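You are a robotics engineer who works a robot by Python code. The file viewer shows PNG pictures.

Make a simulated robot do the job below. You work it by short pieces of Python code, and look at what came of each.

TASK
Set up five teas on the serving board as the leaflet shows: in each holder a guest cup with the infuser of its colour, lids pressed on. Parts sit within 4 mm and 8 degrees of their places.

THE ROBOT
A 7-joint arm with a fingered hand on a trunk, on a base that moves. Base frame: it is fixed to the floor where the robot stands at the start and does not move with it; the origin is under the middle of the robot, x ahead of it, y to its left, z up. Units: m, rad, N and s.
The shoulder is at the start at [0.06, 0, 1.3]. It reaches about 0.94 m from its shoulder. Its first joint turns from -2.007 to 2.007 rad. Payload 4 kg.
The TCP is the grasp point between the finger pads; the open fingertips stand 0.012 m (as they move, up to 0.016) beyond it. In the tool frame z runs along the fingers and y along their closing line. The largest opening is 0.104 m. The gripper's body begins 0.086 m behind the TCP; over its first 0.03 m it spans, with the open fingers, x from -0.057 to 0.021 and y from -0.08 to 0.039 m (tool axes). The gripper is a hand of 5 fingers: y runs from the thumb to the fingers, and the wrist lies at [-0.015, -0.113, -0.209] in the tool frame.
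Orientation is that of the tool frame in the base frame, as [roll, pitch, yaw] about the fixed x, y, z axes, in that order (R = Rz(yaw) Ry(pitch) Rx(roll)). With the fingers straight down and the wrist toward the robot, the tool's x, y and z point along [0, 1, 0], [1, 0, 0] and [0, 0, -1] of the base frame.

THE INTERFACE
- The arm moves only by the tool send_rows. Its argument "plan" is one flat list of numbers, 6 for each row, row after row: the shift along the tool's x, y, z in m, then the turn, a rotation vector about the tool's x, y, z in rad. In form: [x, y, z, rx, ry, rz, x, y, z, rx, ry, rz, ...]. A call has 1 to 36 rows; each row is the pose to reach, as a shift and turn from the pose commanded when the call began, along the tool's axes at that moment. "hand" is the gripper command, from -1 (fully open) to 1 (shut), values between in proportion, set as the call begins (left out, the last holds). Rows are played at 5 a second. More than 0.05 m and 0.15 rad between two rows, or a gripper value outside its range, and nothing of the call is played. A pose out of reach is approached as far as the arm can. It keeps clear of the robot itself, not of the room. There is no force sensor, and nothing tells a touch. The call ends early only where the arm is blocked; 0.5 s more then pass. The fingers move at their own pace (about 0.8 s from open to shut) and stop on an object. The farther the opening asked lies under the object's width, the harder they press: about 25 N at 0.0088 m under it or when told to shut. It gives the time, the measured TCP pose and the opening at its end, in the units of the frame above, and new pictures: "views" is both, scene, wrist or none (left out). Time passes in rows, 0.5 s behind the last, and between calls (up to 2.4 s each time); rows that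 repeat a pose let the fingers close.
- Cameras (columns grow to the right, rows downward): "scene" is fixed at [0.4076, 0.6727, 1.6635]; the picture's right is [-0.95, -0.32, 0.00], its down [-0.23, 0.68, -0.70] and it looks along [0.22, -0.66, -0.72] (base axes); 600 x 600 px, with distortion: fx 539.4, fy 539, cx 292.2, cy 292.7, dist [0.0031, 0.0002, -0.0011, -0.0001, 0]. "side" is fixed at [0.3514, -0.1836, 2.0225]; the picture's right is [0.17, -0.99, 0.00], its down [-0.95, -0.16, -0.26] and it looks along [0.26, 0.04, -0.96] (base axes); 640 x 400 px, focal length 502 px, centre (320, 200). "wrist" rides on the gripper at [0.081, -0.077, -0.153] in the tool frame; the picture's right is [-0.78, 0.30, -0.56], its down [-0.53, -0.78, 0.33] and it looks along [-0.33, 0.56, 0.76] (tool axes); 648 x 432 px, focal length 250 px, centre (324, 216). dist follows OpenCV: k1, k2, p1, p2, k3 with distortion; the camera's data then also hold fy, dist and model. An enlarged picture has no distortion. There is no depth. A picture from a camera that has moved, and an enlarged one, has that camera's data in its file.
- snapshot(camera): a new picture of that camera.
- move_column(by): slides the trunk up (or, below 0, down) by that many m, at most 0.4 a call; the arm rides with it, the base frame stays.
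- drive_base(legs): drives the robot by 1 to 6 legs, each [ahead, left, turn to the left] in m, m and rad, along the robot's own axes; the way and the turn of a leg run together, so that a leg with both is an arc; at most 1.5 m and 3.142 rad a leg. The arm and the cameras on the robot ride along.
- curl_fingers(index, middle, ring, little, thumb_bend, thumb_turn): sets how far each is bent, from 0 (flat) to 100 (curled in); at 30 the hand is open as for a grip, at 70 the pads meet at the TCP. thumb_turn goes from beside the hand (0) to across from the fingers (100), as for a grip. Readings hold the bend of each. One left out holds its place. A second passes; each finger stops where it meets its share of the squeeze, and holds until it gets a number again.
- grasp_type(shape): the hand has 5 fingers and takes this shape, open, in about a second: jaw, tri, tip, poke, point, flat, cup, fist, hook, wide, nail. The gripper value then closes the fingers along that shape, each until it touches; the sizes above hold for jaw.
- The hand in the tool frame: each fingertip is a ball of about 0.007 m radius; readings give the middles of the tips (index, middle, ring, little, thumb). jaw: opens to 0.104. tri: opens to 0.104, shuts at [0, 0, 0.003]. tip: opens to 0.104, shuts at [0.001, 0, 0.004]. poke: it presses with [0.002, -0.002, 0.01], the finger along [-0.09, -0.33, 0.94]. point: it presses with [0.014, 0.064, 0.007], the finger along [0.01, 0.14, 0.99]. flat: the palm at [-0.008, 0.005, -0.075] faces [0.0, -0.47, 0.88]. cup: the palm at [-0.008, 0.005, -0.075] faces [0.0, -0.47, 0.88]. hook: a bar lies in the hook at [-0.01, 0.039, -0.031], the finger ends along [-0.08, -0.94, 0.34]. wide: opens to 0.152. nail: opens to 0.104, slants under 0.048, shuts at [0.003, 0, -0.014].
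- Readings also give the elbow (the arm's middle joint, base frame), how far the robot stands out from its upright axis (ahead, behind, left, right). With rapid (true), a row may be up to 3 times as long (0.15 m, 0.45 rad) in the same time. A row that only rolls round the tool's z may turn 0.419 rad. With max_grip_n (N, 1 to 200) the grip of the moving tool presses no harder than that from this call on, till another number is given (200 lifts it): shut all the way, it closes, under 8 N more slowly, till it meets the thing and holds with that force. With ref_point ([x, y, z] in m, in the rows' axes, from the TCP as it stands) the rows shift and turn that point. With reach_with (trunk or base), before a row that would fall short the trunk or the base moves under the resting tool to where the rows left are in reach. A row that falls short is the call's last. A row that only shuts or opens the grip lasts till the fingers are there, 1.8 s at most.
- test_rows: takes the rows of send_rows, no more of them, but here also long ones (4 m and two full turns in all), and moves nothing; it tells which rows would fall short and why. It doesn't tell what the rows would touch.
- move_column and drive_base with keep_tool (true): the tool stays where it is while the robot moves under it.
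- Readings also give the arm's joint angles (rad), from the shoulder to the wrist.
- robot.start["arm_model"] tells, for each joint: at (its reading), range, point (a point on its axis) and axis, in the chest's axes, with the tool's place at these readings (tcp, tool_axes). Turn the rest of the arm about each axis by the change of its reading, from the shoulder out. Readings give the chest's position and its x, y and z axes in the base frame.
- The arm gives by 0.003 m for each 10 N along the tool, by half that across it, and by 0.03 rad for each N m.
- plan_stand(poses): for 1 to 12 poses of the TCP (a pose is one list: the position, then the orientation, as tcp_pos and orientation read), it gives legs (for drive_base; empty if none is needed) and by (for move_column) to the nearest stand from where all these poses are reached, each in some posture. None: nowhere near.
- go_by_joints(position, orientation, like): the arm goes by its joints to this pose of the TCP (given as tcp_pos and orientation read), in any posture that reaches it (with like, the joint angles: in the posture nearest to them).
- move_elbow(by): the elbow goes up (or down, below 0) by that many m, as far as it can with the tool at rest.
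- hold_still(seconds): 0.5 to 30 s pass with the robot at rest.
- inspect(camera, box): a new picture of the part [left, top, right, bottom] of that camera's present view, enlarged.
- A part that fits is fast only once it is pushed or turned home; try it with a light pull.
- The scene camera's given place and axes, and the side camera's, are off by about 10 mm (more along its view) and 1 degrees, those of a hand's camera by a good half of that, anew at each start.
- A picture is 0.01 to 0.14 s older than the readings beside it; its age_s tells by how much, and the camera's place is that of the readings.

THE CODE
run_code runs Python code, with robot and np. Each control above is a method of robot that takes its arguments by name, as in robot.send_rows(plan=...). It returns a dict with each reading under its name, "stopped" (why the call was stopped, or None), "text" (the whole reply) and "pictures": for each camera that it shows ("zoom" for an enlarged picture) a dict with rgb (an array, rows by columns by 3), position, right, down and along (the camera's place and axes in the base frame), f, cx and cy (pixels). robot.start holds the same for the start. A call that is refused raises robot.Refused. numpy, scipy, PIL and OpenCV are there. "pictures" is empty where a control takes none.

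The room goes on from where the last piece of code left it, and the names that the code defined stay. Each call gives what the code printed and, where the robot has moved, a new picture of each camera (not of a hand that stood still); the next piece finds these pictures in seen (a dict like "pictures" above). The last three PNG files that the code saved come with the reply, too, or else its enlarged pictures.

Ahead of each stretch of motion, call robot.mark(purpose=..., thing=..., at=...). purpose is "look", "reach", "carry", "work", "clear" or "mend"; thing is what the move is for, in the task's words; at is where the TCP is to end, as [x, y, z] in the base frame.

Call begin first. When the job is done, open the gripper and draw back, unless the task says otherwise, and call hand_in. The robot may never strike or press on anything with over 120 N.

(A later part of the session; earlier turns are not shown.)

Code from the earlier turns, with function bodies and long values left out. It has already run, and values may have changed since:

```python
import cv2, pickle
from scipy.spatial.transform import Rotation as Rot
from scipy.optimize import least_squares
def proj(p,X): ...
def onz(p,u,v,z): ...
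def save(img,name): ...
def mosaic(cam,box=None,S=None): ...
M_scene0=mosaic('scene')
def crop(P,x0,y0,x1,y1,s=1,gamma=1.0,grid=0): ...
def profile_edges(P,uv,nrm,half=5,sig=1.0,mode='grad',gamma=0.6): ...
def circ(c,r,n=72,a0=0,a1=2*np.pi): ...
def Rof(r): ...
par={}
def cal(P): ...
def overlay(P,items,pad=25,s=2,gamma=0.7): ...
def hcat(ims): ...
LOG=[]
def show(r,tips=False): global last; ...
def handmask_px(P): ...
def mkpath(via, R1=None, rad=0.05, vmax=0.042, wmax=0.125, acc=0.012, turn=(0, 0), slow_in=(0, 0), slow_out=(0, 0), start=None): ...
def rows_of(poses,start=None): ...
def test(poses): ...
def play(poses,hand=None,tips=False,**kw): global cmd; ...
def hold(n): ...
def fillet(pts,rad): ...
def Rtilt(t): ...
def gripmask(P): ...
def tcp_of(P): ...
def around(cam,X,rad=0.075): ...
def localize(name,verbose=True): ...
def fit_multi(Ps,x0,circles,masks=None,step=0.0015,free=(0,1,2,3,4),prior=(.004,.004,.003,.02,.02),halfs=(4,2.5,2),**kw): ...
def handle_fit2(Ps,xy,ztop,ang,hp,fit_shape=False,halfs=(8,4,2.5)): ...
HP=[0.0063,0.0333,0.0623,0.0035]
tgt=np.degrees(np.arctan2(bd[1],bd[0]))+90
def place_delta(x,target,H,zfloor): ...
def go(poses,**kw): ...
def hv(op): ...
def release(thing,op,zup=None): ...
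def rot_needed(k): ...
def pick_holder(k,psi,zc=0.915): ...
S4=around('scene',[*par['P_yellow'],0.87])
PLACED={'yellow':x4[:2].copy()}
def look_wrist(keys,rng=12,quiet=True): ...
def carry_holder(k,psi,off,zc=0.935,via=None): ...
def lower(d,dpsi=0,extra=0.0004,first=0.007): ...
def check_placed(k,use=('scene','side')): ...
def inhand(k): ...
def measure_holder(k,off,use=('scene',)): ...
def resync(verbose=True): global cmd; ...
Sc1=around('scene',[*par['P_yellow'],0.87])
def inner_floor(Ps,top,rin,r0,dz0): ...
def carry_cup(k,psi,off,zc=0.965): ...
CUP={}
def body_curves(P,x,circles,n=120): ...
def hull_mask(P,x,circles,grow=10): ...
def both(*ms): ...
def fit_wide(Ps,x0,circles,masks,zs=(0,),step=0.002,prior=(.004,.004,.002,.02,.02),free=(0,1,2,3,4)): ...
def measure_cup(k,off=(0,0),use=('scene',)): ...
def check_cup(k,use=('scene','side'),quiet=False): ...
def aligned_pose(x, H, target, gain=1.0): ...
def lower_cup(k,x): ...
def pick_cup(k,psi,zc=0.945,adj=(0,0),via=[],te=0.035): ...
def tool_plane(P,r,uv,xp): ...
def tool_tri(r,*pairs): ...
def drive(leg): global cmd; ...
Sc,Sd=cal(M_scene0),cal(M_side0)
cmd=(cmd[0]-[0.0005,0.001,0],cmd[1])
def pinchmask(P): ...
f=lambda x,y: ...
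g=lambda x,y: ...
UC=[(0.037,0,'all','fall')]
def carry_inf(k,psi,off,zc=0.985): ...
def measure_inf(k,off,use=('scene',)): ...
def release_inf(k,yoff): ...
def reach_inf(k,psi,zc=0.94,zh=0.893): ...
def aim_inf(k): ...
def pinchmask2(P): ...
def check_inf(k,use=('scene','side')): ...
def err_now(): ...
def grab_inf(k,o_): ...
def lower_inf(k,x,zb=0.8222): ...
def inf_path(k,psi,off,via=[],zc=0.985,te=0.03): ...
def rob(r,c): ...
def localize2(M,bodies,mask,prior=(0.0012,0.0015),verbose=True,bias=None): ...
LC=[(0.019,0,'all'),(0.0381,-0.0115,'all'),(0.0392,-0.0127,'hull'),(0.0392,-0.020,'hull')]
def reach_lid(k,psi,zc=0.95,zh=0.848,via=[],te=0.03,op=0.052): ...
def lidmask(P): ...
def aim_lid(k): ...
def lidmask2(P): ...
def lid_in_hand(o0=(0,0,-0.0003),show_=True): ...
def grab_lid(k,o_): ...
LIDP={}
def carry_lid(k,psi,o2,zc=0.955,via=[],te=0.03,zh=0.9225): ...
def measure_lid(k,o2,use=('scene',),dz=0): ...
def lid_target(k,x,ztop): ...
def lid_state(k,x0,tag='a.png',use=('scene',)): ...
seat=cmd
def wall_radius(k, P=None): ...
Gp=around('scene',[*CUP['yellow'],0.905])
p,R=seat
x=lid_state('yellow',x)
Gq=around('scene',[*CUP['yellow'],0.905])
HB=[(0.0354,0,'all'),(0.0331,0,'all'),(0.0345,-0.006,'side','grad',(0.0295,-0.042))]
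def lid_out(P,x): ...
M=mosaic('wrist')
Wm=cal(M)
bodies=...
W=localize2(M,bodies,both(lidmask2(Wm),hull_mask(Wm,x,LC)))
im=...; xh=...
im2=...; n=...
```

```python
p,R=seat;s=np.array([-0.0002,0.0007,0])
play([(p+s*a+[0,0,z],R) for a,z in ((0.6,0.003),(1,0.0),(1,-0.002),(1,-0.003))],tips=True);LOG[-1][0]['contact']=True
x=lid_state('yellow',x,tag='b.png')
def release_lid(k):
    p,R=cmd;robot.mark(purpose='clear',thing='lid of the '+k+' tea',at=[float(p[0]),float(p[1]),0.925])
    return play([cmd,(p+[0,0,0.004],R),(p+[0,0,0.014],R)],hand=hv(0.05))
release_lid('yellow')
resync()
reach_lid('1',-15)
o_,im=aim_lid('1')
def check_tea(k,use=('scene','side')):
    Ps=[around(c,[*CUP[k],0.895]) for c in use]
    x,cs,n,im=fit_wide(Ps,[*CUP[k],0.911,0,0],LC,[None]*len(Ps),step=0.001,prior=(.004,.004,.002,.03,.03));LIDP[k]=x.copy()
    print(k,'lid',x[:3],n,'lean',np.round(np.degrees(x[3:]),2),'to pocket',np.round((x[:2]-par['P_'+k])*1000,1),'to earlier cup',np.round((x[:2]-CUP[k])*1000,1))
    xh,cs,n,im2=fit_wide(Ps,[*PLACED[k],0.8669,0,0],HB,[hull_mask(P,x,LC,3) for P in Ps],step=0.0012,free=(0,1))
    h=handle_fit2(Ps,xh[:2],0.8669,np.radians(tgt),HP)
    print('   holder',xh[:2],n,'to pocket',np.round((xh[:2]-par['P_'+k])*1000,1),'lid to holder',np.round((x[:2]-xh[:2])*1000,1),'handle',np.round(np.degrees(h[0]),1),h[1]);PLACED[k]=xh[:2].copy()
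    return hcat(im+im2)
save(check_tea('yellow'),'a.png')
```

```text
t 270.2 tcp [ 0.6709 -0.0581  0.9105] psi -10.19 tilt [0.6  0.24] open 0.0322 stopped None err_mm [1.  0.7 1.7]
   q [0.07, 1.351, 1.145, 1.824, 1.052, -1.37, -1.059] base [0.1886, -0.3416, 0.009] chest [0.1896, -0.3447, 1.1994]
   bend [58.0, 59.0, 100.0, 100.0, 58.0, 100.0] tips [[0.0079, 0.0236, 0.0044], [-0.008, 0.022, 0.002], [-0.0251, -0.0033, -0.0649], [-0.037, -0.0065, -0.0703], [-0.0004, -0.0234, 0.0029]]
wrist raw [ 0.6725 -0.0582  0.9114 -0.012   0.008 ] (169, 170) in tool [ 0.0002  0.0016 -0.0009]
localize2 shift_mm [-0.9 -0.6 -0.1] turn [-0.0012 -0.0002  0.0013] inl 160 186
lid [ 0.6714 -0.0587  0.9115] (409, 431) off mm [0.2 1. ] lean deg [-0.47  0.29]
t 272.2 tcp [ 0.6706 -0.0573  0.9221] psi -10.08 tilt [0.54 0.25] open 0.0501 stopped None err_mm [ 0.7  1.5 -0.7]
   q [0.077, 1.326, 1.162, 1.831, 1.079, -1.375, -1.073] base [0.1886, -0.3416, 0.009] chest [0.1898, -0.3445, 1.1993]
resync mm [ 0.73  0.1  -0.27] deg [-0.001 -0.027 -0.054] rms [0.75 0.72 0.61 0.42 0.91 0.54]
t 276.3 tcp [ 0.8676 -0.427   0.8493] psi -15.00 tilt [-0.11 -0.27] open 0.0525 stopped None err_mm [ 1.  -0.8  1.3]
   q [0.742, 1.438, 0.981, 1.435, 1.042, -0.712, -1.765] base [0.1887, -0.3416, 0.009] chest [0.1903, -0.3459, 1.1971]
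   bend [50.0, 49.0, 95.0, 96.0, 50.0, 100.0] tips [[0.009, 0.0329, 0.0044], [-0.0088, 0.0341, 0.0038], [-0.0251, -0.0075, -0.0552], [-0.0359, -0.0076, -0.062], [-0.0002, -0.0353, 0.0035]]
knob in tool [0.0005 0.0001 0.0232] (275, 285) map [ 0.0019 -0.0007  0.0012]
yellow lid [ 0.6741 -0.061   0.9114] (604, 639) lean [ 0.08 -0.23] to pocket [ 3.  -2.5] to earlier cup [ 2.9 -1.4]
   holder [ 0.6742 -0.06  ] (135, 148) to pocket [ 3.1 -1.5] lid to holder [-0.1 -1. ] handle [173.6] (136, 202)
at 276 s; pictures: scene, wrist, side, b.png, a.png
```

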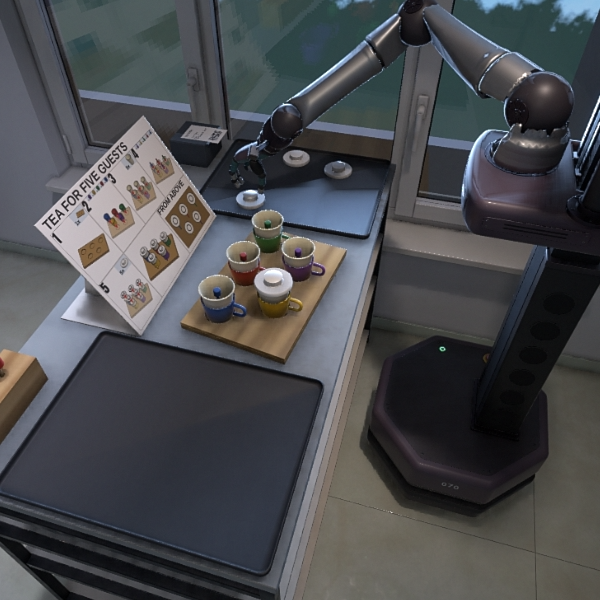

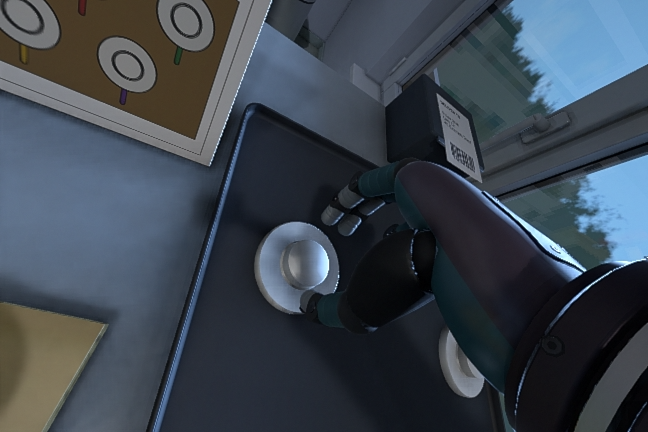

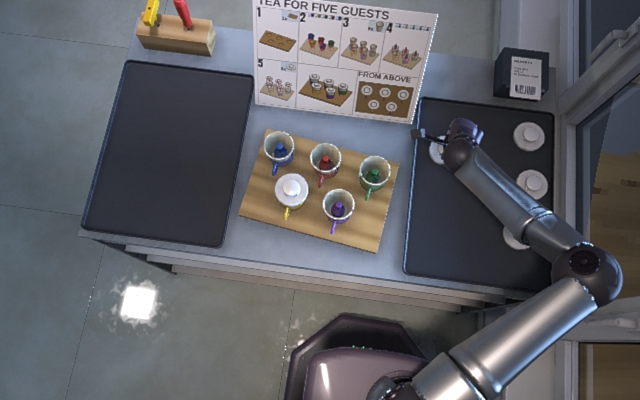

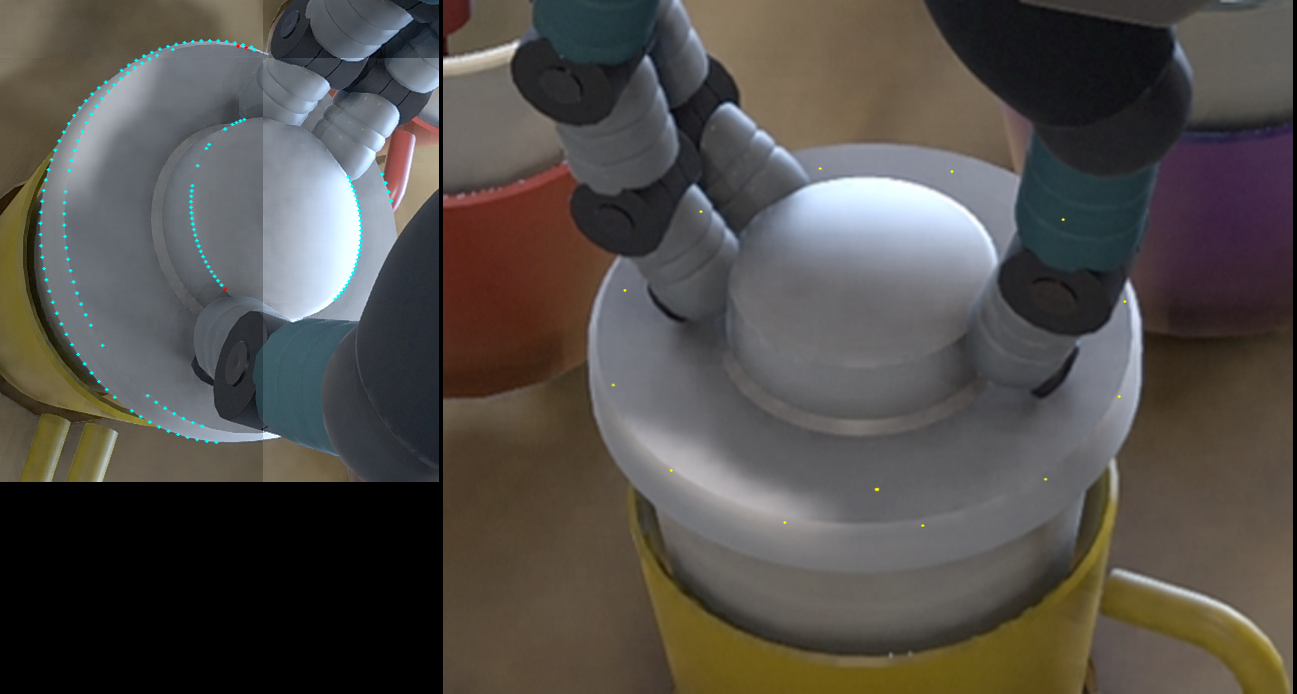

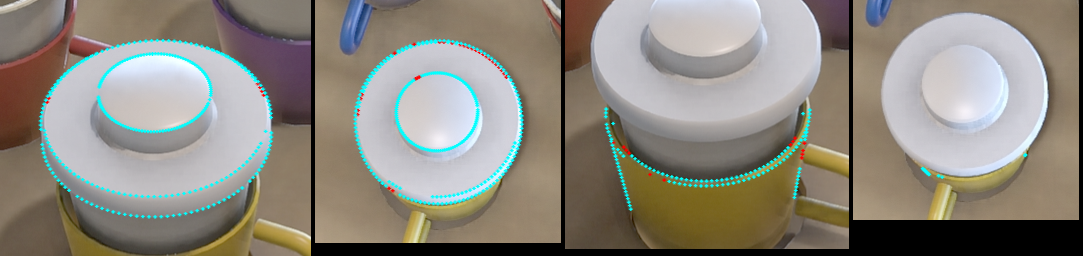

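```python
def board_state():
    S=cal(mosaic('scene',[170,205,365,375]));D=cal(mosaic('side',[230,115,410,265]))
    return S,D
Sb,Db=board_state()
z=par['z_P'][0];cor=np.array([[*par[k],z] for k in ('B_BL','B_BR','B_FR','B_FL')])
def board_shift(P):
    pts=np.vstack([cor[i]+(cor[(i+1)%4]-cor[i])*t for i in range(4) for t in np.linspace(.04,.96,40)]);c=cor.mean(0)
    def m(v):
        X=(pts-c)@Rot.from_euler('z',v[2]).as_matrix().T+c+[v[0],v[1],0];uv=proj(P,X)
        t=np.repeat([uv[i*40+39]-uv[i*40] for i in range(4)],40,0);t/=np.linalg.norm(t,axis=1)[:,None];return uv,np.c_[t[:,1],-t[:,0]]
    v=np.zeros(3)
    for h in (6,3):
        uv,nr=m(v);e,st=profile_edges(P,uv,nr,h);ok=st>2
        s=least_squares(lambda w:np.sum((e-m(w)[0])*nr,1)[ok],v,loss='cauchy',f_scale=.7,x_scale=1e-3);v=s.x
    return np.round([v[0]*1000,v[1]*1000,np.degrees(v[2])],2),int((np.abs(s.fun)<1).sum())
print('now',board_shift(Sb),board_shift(Db));print('start',board_shift(Sc),board_shift(Sd))
for k in ('purple','red','blue','green'):
    check_inf(k)
    Ps=[Sb,Db];xh,cs,n,im2=fit_wide(Ps,[*PLACED[k],0.8669,0,0],HB,[hull_mask(P,np.array([*CUP[k],0.8966,0,0]),[(0.037,0),(0.031,-0.03)],3) for P in Ps],step=0.0012,free=(0,1));print('   holder moved',np.round((xh[:2]-PLACED[k])*1000,1),n)
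def ring(P,k,s=2.5): return overlay(P,[circ([*par['P_'+k],0.8221],0.0315,40),circ([*par['P_'+k],0.9114],0.019,24)],s=s,pad=70)
save(hcat([ring(Sb,'yellow'),ring(Db,'yellow',3)]),'a.png')
```

```text
now (array([0.24, 0.25, 0.03]), 109) (array([ 0.28, -0.05,  0.02]), 120)
start (array([0.24, 0.06, 0.  ]), 139) (array([ 0.31, -0.03,  0.04]), 136)
purple cup moved [-0. -0.] (224, 226) to holder [-0.9  1.1]
purple infuser top [ 0.6568 -0.1768  0.8901] (159, 160) to cup [ 0.7 -0.6] to pocket [-0.4  0.7]
   holder moved [-0.   0.2] (146, 157)
red cup moved [-0. -0.] (223, 233) to holder [-0.5  1.4]
red infuser top [ 0.767  -0.1281  0.8893] (133, 153) to cup [ 1.2 -0. ] to pocket [0.8 1.9]
   holder moved [0.  0.1] (135, 166)
blue cup moved [-0.  0.] (217, 231) to holder [-1.3  0.9]
blue infuser top [ 0.7793 -0.0116  0.8904] (135, 156) to cup [ 0.6 -0.3] to pocket [-0.9 -0.6]
   holder moved [0.1 0. ] (157, 183)
green cup moved [-0.  0.] (212, 223) to holder [-1.1 -0.3]
green infuser top [ 0.7527 -0.2498  0.8898] (144, 165) to cup [ 0.4 -0. ] to pocket [ 0.4 -0.9]
   holder moved [ 1.8 -1.3] (103, 124)
at 276 s; pictures: a.png
```

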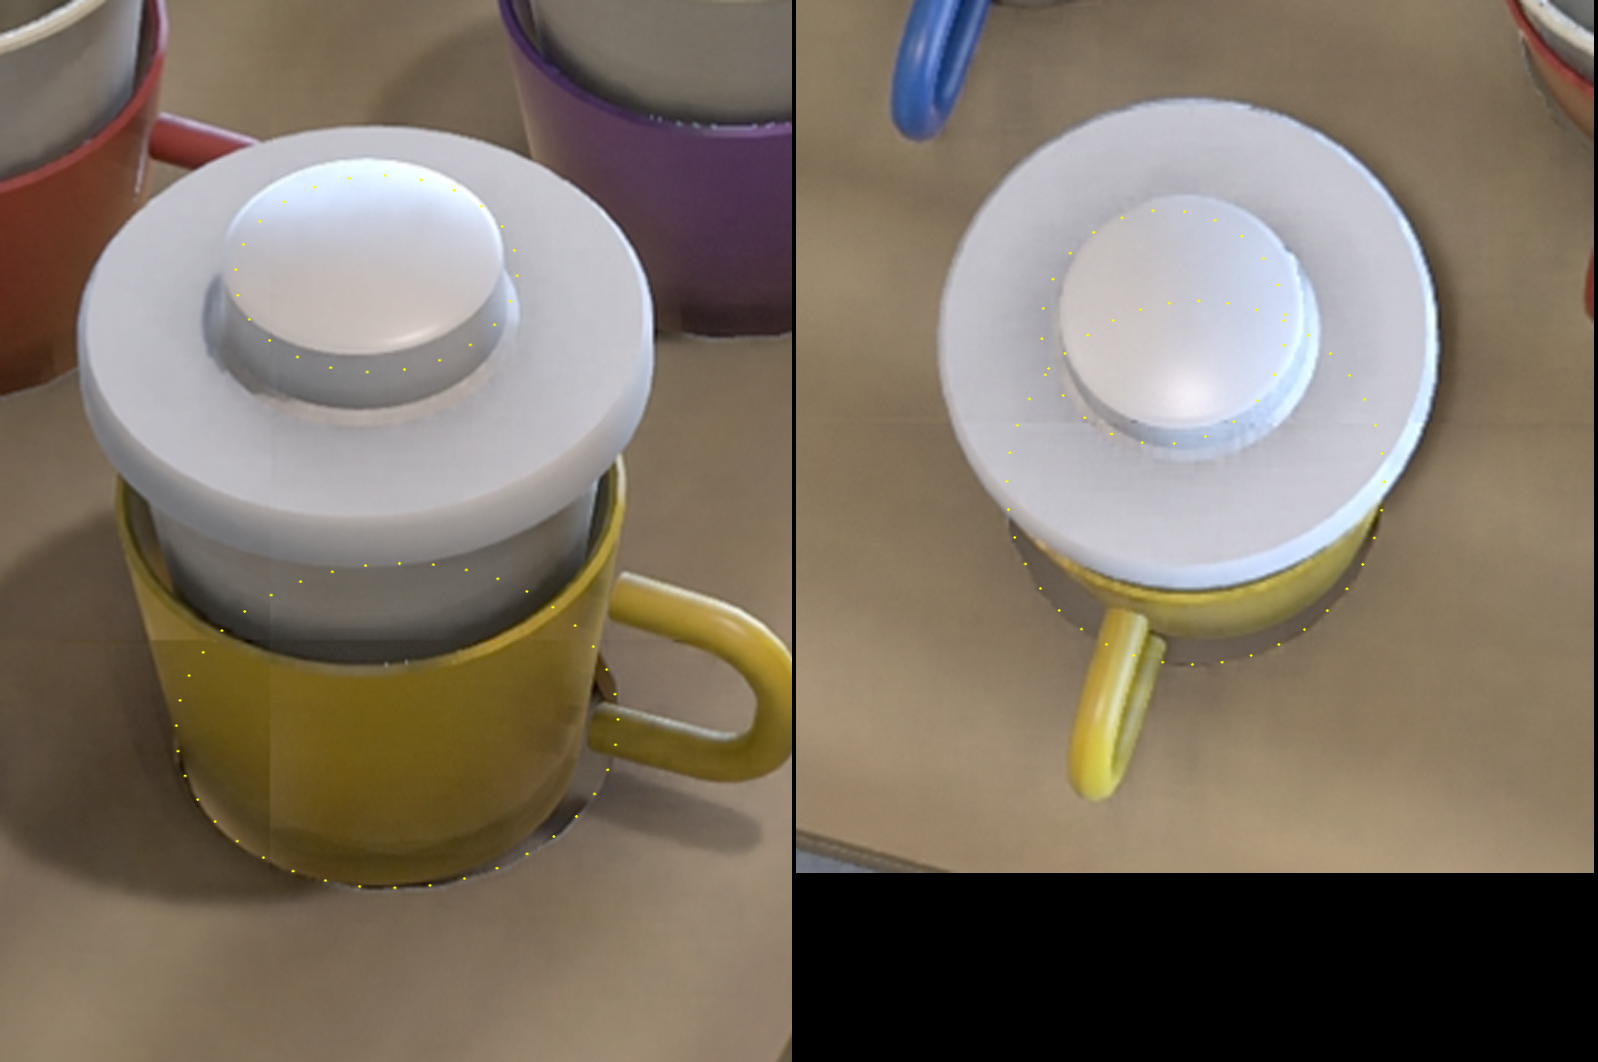

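```python
x,o2,im=grab_lid('1',o_)
assert 0.031<last['opening']<0.038
carry_lid('blue',-5,o2)
x,o2=measure_lid('blue',o2)
```

```text
t 277.5 tcp [ 0.8682 -0.4269  0.8247] psi -15.00 tilt [-0.11 -0.27] open 0.0525 stopped None err_mm [ 1.3 -0.9 -0.3]
   q [0.73, 1.504, 0.97, 1.398, 0.977, -0.703, -1.742] base [0.1887, -0.3416, 0.009] chest [0.1895, -0.3464, 1.2007]
t 278.8 tcp [ 0.8689 -0.425   0.8252] psi -15.00 tilt [-0.11 -0.27] open 0.0346 stopped None err_mm [2.  1.  0.2]
   q [0.73, 1.503, 0.97, 1.4, 0.977, -0.705, -1.74] base [0.1887, -0.3416, 0.009] chest [0.1895, -0.3464, 1.2007]
   bend [57.0, 58.0, 99.0, 100.0, 56.0, 100.0] tips [[0.0087, 0.0237, 0.003], [-0.0079, 0.0228, 0.0028], [-0.0244, -0.0067, -0.0606], [-0.0355, -0.0083, -0.067], [0.0002, -0.0227, 0.0026]]
held [ 0.8699 -0.4265  0.8251  0.0067  0.0132] (184, 187) in tool [-0.0012  0.0013  0.0001]
t 283.8 tcp [ 0.7789 -0.011   0.9215] psi -5.03 tilt [ 0.15 -0.01] open 0.0341 stopped None err_mm [ 0.5 -0.8 -1. ]
   q [-0.03, 1.37, 1.124, 1.412, 1.157, -1.176, -1.426] base [0.1887, -0.3416, 0.009] chest [0.1893, -0.3437, 1.1966]
   bend [57.0, 58.0, 100.0, 100.0, 58.0, 100.0] tips [[0.0087, 0.0237, 0.003], [-0.0079, 0.0228, 0.0028], [-0.0248, -0.0054, -0.0651], [-0.0371, -0.0059, -0.0702], [0.0002, -0.0228, 0.003]]
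wrist raw [ 0.7803 -0.0111  0.9221 -0.0005  0.004 ] (173, 175) in tool [ 0.0001  0.0014 -0.0006]
localize2 shift_mm [-0.  -1.   0.2] turn [-0.0019 -0.0009 -0.0003] inl 284 292
wrist [ 0.7799 -0.0121  0.9222  0.0016  0.004 ] (173, 175)
fixed cams [-0.     -0.0003] (254, 272)
all [ 0.7798 -0.012   0.9225  0.004   0.0014] (423, 443)
skirt to cup mm [ 1.0142 -0.7504] lean deg [0.2287 0.0823]
at 284 s; pictures: scene, wrist, side, a.png
```

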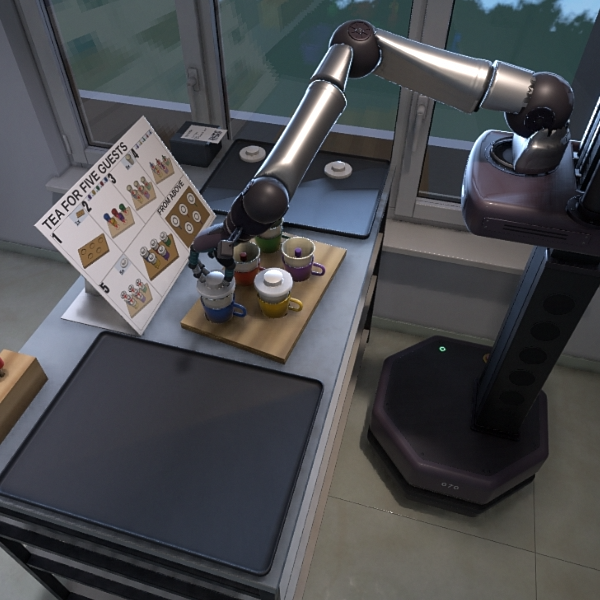

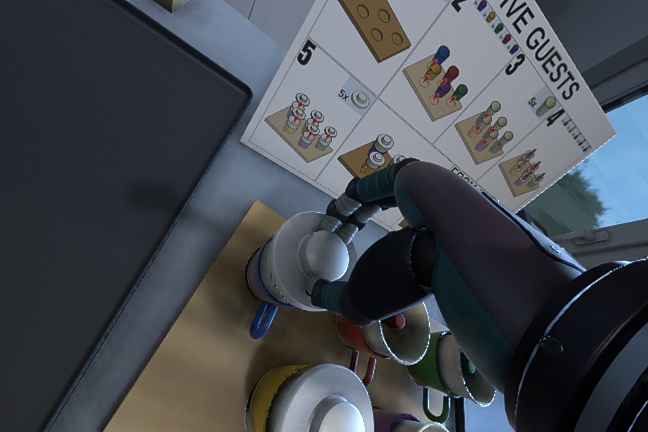

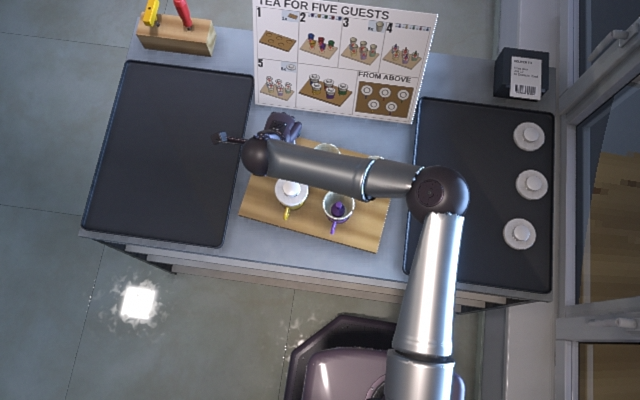

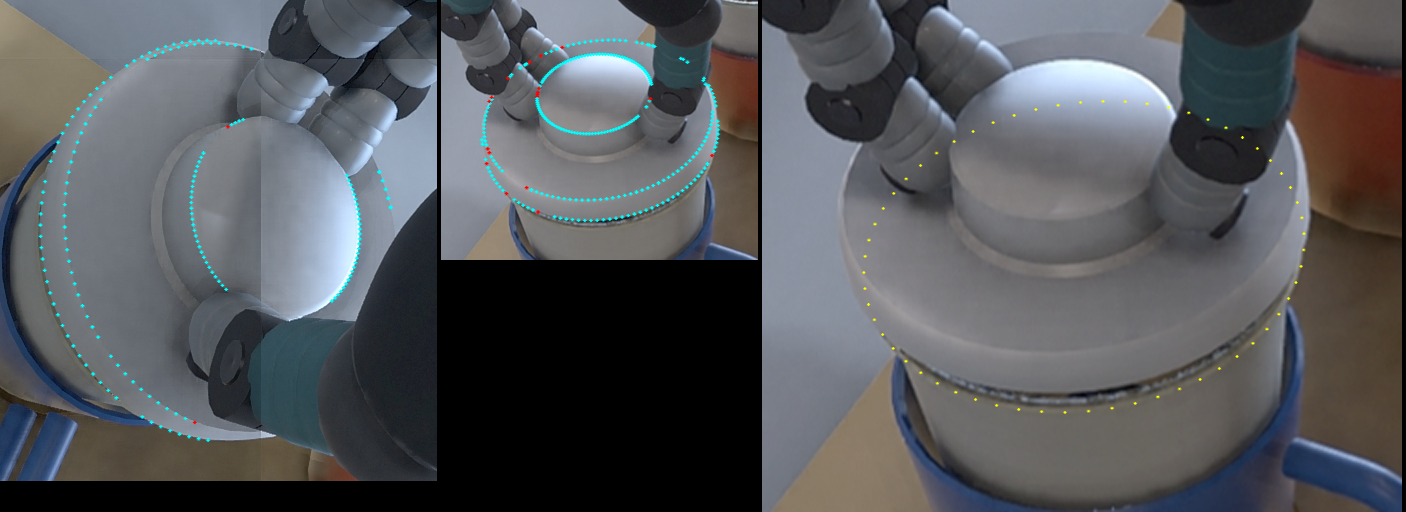

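```python
def holder_now(k,x,G):
    xh,cs,n,im2=fit_wide([G],[*PLACED[k],0.8669,0,0],HB,[hull_mask(G,x,LC,3)],step=0.0012,free=(0,1))
    print('holder',xh[:2],n,'to pocket',np.round((xh[:2]-par['P_'+k])*1000,1),'moved',np.round((xh[:2]-PLACED[k])*1000,1));return xh[:2]
def press_lid(k,x):
    global seat
    p1,R1=lid_target(k,x,0.9115);p=cmd[0];print('move',(p1-p)*1000);seat=(p1,R1)
    robot.mark(purpose='work',thing='lid for the '+k+' tea',at=[float(v) for v in p1])
    zs=[p[2]-0.001,p[2]-0.003]+list(np.linspace(p[2]-0.003,p1[2],4)[1:])+[p1[2]-d for d in (0.0025,0.005,0.007,0.0078,0.0078)]
    play([(np.r_[p1[:2],z],R1) for z in zs],tips=True);LOG[-1][0]['contact']=True
    x=lid_state(k,x);G=around('scene',[*CUP[k],0.905]);w=wall_radius(k,G);holder_now(k,x,G)
    return x,w,G
def pull_lid(k,x,G0):
    p,R=seat
    play([(p+[0,0,z],R) for z in (-0.0045,-0.0015,0.001,0.003,0.004)],tips=True);LOG[-1][0]['contact']=True
    x=lid_state(k,x);G=around('scene',[*CUP[k],0.905]);w=wall_radius(k,G);h=holder_now(k,x,G)
    save(hcat([crop(G_,130,150,450,520,s=2,gamma=.7) for G_ in (G0,G)]),'b.png')
    return x,w,h
x,w0,G0=press_lid('blue',x)
assert x[2]<0.9118 and np.hypot(*x[3:5])<0.02
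x,w1,h=pull_lid('blue',x,G0)
```

```text
move [ -0.8555   0.412  -10.9688]
t 285.8 tcp [ 0.7771 -0.0082  0.909 ] psi -5.03 tilt [-0.07  0.24] open 0.0341 stopped None err_mm [-0.4  1.6  5.3]
   q [-0.042, 1.391, 1.107, 1.398, 1.143, -1.159, -1.412] base [0.1886, -0.3416, 0.009] chest [0.188, -0.3454, 1.1975]
   bend [58.0, 58.0, 100.0, 100.0, 57.0, 100.0] tips [[0.0091, 0.0227, 0.0029], [-0.0079, 0.0228, 0.0028], [-0.0248, -0.0054, -0.0651], [-0.0371, -0.0059, -0.0702], [0.0002, -0.0228, 0.003]]
wrist raw [ 0.7809 -0.0091  0.9115  0.0004  0.0108] (178, 182) in tool [-0.0006  0.0039 -0.0025]
localize2 shift_mm [-1.3 -1.4 -1. ] turn [-0.0019 -0.0002  0.0015] inl 235 248
lid [ 0.7793 -0.0106  0.9104] (438, 455) off mm [0.5 0.7] lean deg [0.09 0.44]
wall radius mm 31.56 side shift -0.27 16 23
holder [ 0.7815 -0.0135] (99, 120) to pocket [ 1.3 -2.5] moved [ 1.4 -1.3]
t 287.1 tcp [ 0.7762 -0.0097  0.9137] psi -4.97 tilt [-0.03  0.06] open 0.034 stopped None err_mm [-1.3  0.1 -1.8]
   q [-0.038, 1.377, 1.11, 1.408, 1.152, -1.166, -1.414] base [0.1887, -0.3415, 0.009] chest [0.1898, -0.344, 1.1972]
   bend [58.0, 58.0, 100.0, 100.0, 58.0, 100.0] tips [[0.0091, 0.0227, 0.0029], [-0.0079, 0.0228, 0.0028], [-0.0248, -0.0054, -0.0651], [-0.0371, -0.0059, -0.0702], [0.0002, -0.0228, 0.003]]
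wrist raw [ 0.7786 -0.0106  0.9145 -0.0027  0.0067] (177, 181) in tool [-0.0007  0.0025 -0.0008]
localize2 shift_mm [ 0.4 -1.1  0.6] turn [-0.0014 -0.0011  0.0008] inl 261 275
lid [ 0.7787 -0.0116  0.9151] (436, 456) off mm [-0.  -0.3] lean deg [0.01 0.16]
wall radius mm 31.82 side shift -0.02 33 36
holder [ 0.7817 -0.0141] (102, 126) to pocket [ 1.5 -3.1] moved [ 1.6 -1.9]
at 287 s; pictures: scene, wrist, side, a.png, b.png
```

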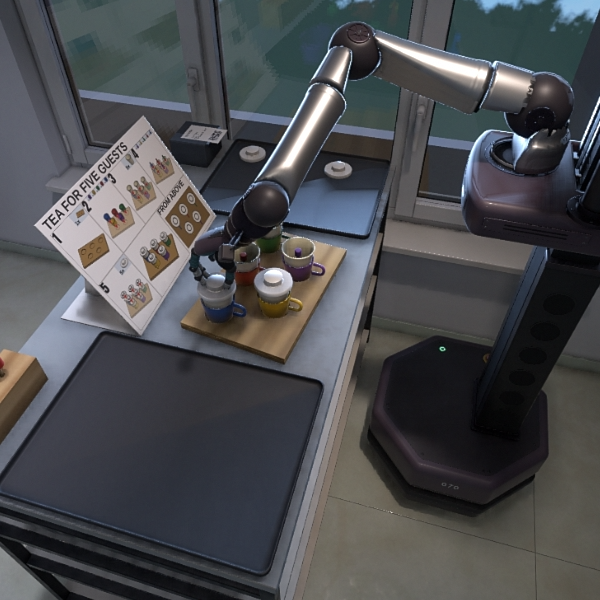

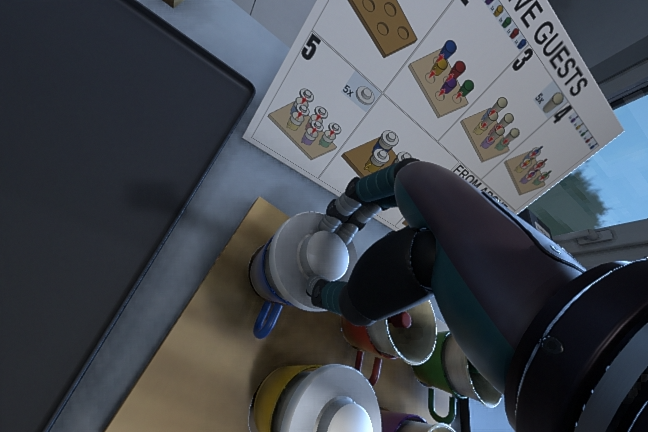

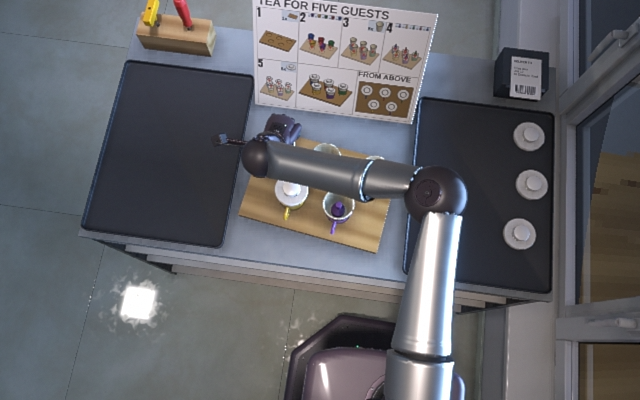

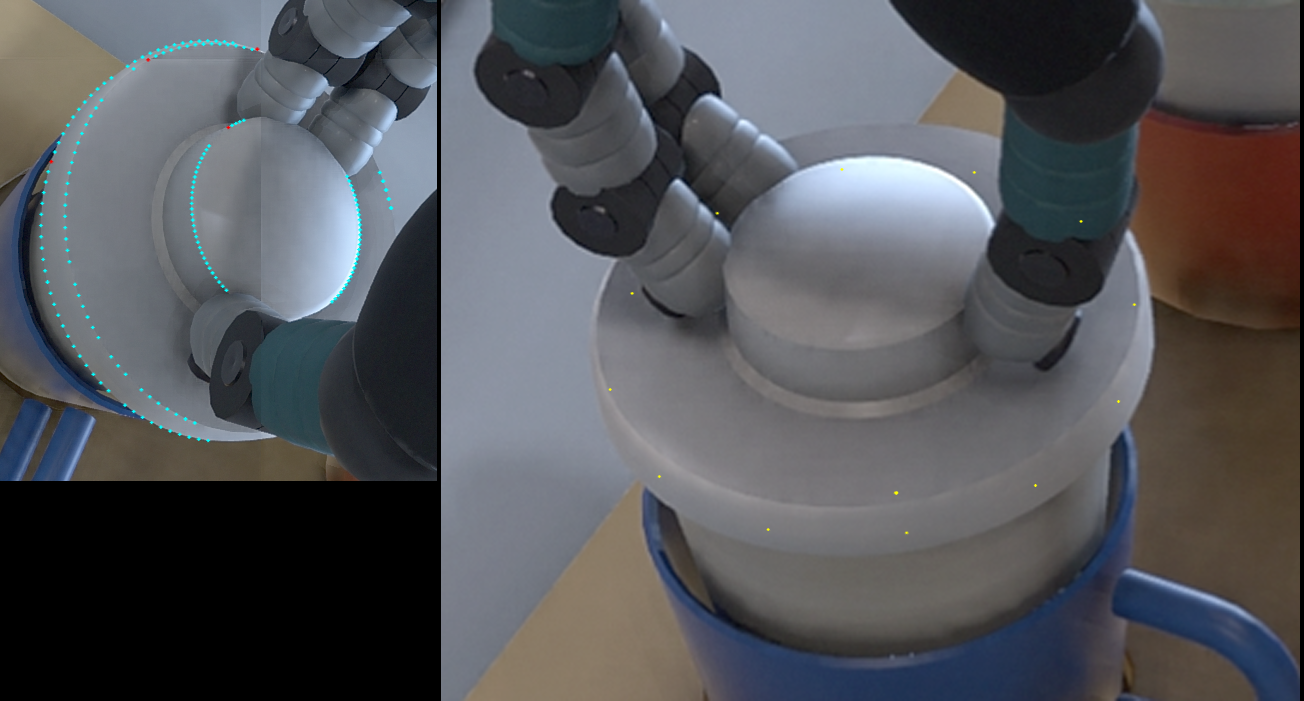

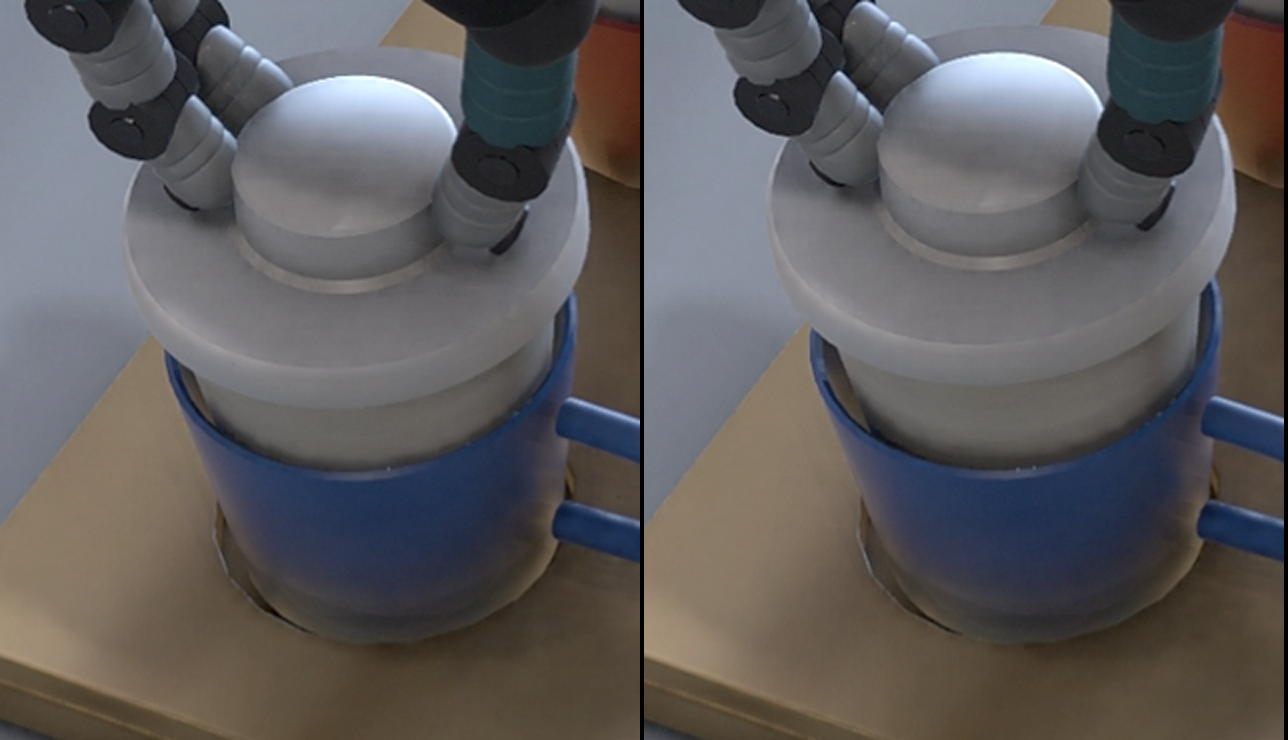

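```python
def tmpl_shift(Pa,Pb,X,rad=(75,45),search=14):
    ua=proj(Pa,X)[0];ub=proj(Pb,X)[0]
    def g(P,u,w,h):
        im=cv2.getRectSubPix(P['rgb'],(2*w+1,2*h+1),(float(u[0]-.5),float(u[1]-.5))).astype(np.float32)
        im=np.log(im+15);ch=im-im.mean(2,keepdims=True)
        ch=cv2.GaussianBlur(ch,(0,0),1.0);return np.dstack([cv2.Sobel(ch[...,0]-ch[...,2],cv2.CV_32F,1,0),cv2.Sobel(ch[...,0]-ch[...,2],cv2.CV_32F,0,1),cv2.Sobel(ch[...,1],cv2.CV_32F,1,0),cv2.Sobel(ch[...,1],cv2.CV_32F,0,1)])
    A=g(Pa,ua,*rad);B=g(Pb,ub,rad[0]+search,rad[1]+search)
    r=cv2.matchTemplate(B,A,cv2.TM_CCORR_NORMED);j,i=np.unravel_index(r.argmax(),r.shape)
    j=np.clip(j,1,2*search-1);i=np.clip(i,1,2*search-1)
    di=(r[j,i-1]-r[j,i+1])/(2*(r[j,i-1]-2*r[j,i]+r[j,i+1]));dj=(r[j-1,i]-r[j+1,i])/(2*(r[j-1,i]-2*r[j,i]+r[j+1,i]))
    d=np.array([i+di-search,j+dj-search]);return (onz(Pb,*(ub+d),X[2])-X)[:2],r.max()
def handle_pt(k): return np.r_[PLACED0[k]+0.052*np.array([np.cos(np.radians(tgt)),np.sin(np.radians(tgt))]),0.847]
PLACED0={'yellow':np.array([0.6698,-0.0595]),'purple':PLACED['purple'].copy(),'red':PLACED['red'].copy(),'green':PLACED['green'].copy(),'blue':PLACED['blue'].copy()}
def holder_shift(k,G,ref=None):
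    ref=ref or Sb
    d,q=tmpl_shift(ref,G,handle_pt(k),rad=(42,55))
    to=cal(M_scene0)['position'][:2]-PLACED0[k];to/=np.linalg.norm(to)
    d2,q2=tmpl_shift(ref,G,np.r_[PLACED0[k]+0.034*to,0.864],rad=(85,22))
    print(k,'holder shift by handle',np.round(d*1000,1),round(float(q),2),'by rim',np.round(d2*1000,1),round(float(q2),2));return d,d2
G=around('scene',[*CUP['blue'],0.905])
holder_shift('blue',G0);holder_shift('blue',G)
holder_shift('yellow',Gp,S4);holder_shift('yellow',Gq,S4);holder_shift('yellow',Sb,S4);holder_shift('yellow',Sb,Sc1)
```

```text
blue holder shift by handle [-0.1  0.4] 0.96 by rim [-0.1  0.6] 0.91
blue holder shift by handle [-0.   0.1] 0.96 by rim [-0.2  0.1] 0.91
yellow holder shift by handle [0.7 0.2] 0.96 by rim [0.8 0.5] 0.5
yellow holder shift by handle [ 1.9 -0.6] 0.94 by rim [2.6 0.1] 0.49
yellow holder shift by handle [ 4.  -1.4] 0.97 by rim [ 4.1 -0.6] 0.5
yellow holder shift by handle [ 4.  -1.4] 0.97 by rim [ 4.2 -0.7] 0.51
at 287 s; pictures: 1226_zoom.png
```

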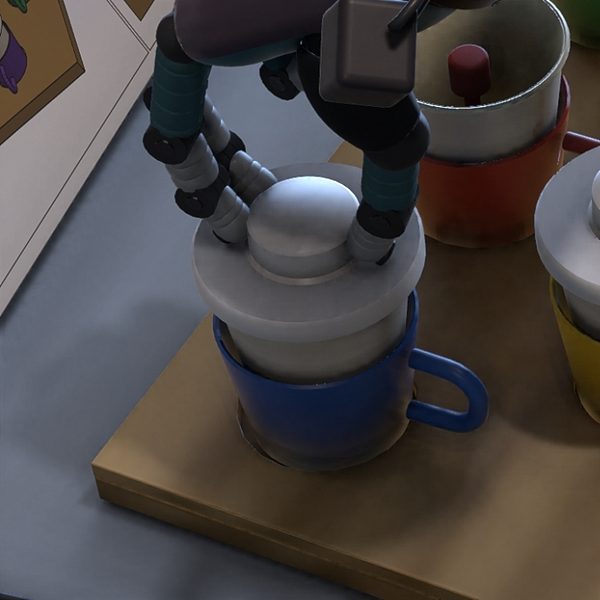

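```python
def set_down(k,x,aim,dz=-0.0002):
    p,R=seat;bot=x[:3]+Rtilt(x[3:5])@[0,0,-0.05];s=np.r_[aim-bot[:2],0];print('shift',s*1000);p0=cmd[0];p1=np.r_[p0[:2],p[2]+dz]+s
    play([(np.r_[p0[:2]+s[:2]*a,p0[2]+(p1[2]-p0[2])*b],R) for a,b in ((0.7,0.2),(1,0.65),(1,1))],tips=True);LOG[-1][0]['contact']=True
def release_lid(k):
    p,R=cmd;robot.mark(purpose='clear',thing='lid of the '+k+' tea',at=[float(p[0]),float(p[1]),0.928])
    return play([(p+[0,0,z],R) for z in (0.0008,0.003,0.009,0.017)],hand=hv(0.046))
def check_tea(k,use=('scene','side'),ref=None):
    Ps=[around(c,[*CUP[k],0.895]) for c in use]
    x,cs,n,im=fit_wide(Ps,LIDP.get(k,[*CUP[k],0.9113,0,0]),LC,[None]*len(Ps),step=0.0012,prior=(.004,.004,.002,.03,.03));LIDP[k]=x.copy()
    print(k,'lid',x[:3],n,'lean',np.round(np.degrees(x[3:]),2),'to pocket',np.round((x[:2]-par['P_'+k])*1000,1))
    d,d2=holder_shift(k,Ps[0],ref or (Sc1 if k=='yellow' else Sb));h=PLACED0[k]+d;PLACED[k]=h
    print('   holder to pocket',np.round((h-par['P_'+k])*1000,1),'lid to holder',np.round((x[:2]-h)*1000,1))
    return hcat(im)
set_down('blue',x,0.5*(PLACED['blue']+par['P_blue']))
x=lid_state('blue',x)
```

```text
shift [1.3952 0.1318 0.    ]
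t 288.1 tcp [ 0.7783 -0.0089  0.9126] psi -4.97 tilt [-0.03  0.06] open 0.0326 stopped None err_mm [-0.6  0.8  1.3]
   q [-0.042, 1.382, 1.107, 1.401, 1.148, -1.162, -1.414] base [0.1886, -0.3416, 0.009] chest [0.1897, -0.344, 1.1972]
   bend [58.0, 58.0, 100.0, 100.0, 58.0, 100.0] tips [[0.0088, 0.023, 0.0032], [-0.009, 0.0229, 0.0044], [-0.0243, -0.0027, -0.0649], [-0.0371, -0.0059, -0.0702], [0.0009, -0.0232, 0.0034]]
wrist raw [ 0.7806 -0.0091  0.9112 -0.002  -0.0094] (165, 170) in tool [-0.      0.0023  0.0014]
localize2 shift_mm [-0.1 -1.9  0.4] turn [-0.0014  0.0005  0.0014] inl 241 256
lid [ 0.7803 -0.0112  0.9114] (401, 419) off mm [1.6 0.1] lean deg [-0.09 -0.63]
at 288 s; pictures: scene, wrist, side, a.png
```

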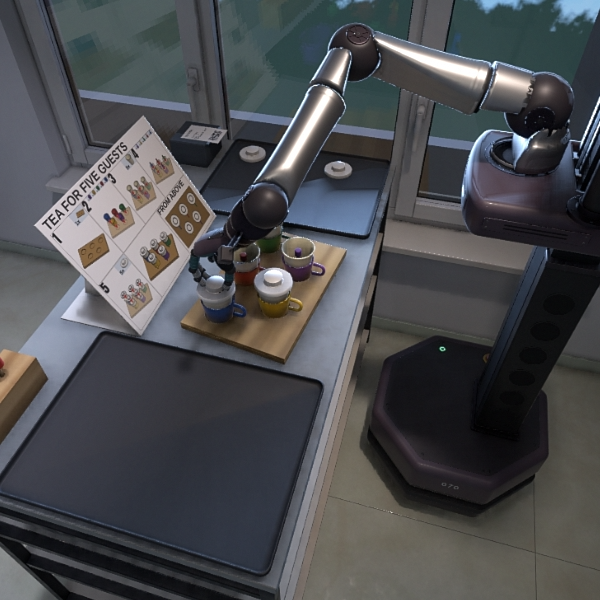

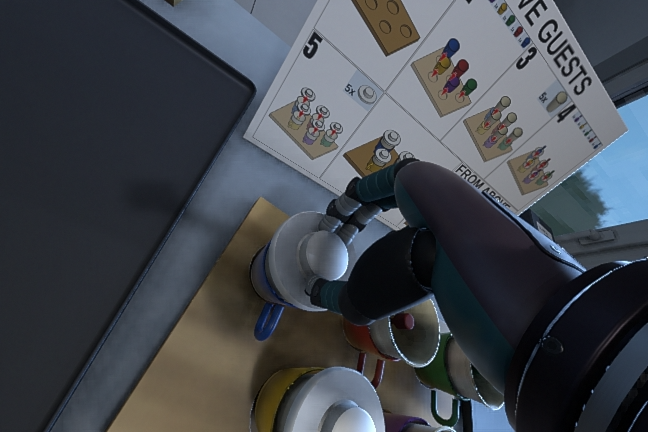

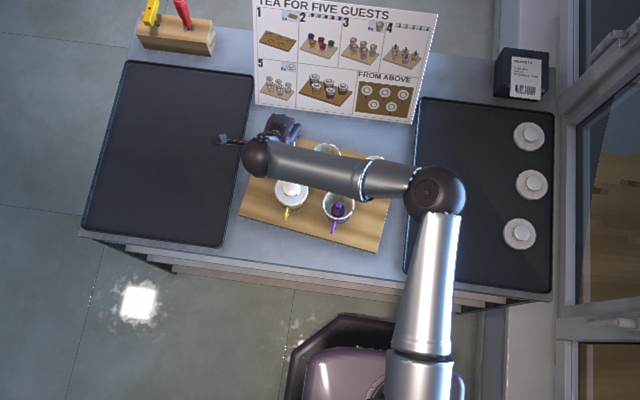

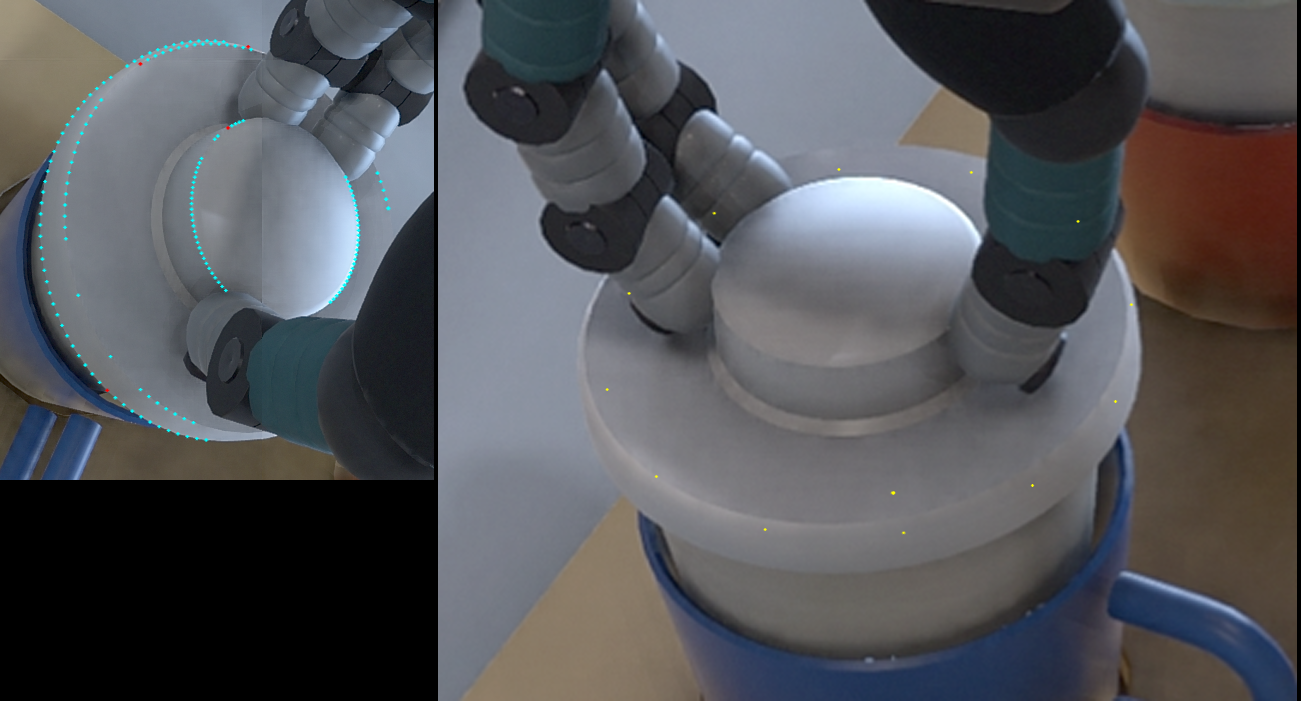

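```python
release_lid('blue')
resync()
LB=np.array([0,-0.001,0.0003])
xy=LIDP['yellow'][:2]-LB[:2];p=cmd[0]
robot.mark(purpose='mend',thing='yellow tea',at=[*map(float,xy),0.911])
d=xy-p[:2];d/=np.linalg.norm(d)
go(mkpath([[p[0]+0.008*d[0],p[1]+0.008*d[1],0.942],[*xy,0.942],[*xy,0.930]],-10,rad=[(0.01,0.02),(0.03,0.01)],vmax=0.03),hand=hv(0.051),tips=True)
ims=[check_tea('blue'),check_tea('yellow',use=('scene',))]
M=mosaic('wrist',[162,108,486,432]);Wm=cal(M)
xw,_,n,im=fit_wide([Wm],LIDP['yellow']-np.r_[LB,0,0],LC,[lidmask(Wm)],free=(0,1,2),prior=(.004,.004,.002,.02,.02));o_=Rof(last).T@(xw[:3]-last['tcp_pos']);print(xw,n,o_)
save(hcat(ims+im),'a.png')
```

```text
t 290.0 tcp [ 0.7789 -0.0096  0.9283] psi -4.97 tilt [-0.09  0.06] open 0.0467 stopped None err_mm [-0.   0.1 -0. ]
   q [-0.033, 1.353, 1.122, 1.41, 1.176, -1.175, -1.431] base [0.1887, -0.3416, 0.009] chest [0.1897, -0.344, 1.1972]
resync mm [ 0.38 -0.11 -0.25] deg [-0.047  0.03   0.008] rms [1.   0.84 0.69 1.1  1.06 0.42]
t 291.8 tcp [ 0.674  -0.0604  0.9307] psi -9.96 tilt [0.12 0.15] open 0.0508 stopped None err_mm [-0.1 -0.4  0.7]
   q [0.073, 1.276, 1.14, 1.827, 1.127, -1.333, -1.086] base [0.1887, -0.3416, 0.009] chest [0.1895, -0.3443, 1.1993]
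   bend [50.0, 50.0, 95.0, 96.0, 50.0, 100.0] tips [[0.0091, 0.0328, 0.0041], [-0.0072, 0.0335, 0.0032], [-0.0252, -0.0071, -0.0567], [-0.0363, -0.008, -0.0625], [0.0006, -0.0339, 0.003]]
blue lid [ 0.7803 -0.0102  0.9114] (605, 645) lean [ 0.14 -0.23] to pocket [0.1 0.8]
blue holder shift by handle [-0.2  0.4] 0.98 by rim [-0.2  0.6] 0.94
   holder to pocket [-0.4 -0.8] lid to holder [0.5 1.6]
yellow lid [ 0.6743 -0.0614  0.9111] (266, 275) lean [ 0.12 -0.29] to pocket [ 3.1 -2.9]
yellow holder shift by handle [ 4.1 -1.4] 0.94 by rim [ 4.6 -0.5] 0.51
   holder to pocket [ 2.7 -2.4] lid to holder [ 0.4 -0.5]
[ 0.6738 -0.0607  0.9102  0.0021 -0.0051] (242, 254) [-0.0004 -0.0002  0.0205]
at 292 s; pictures: scene, wrist, side, a.png
```

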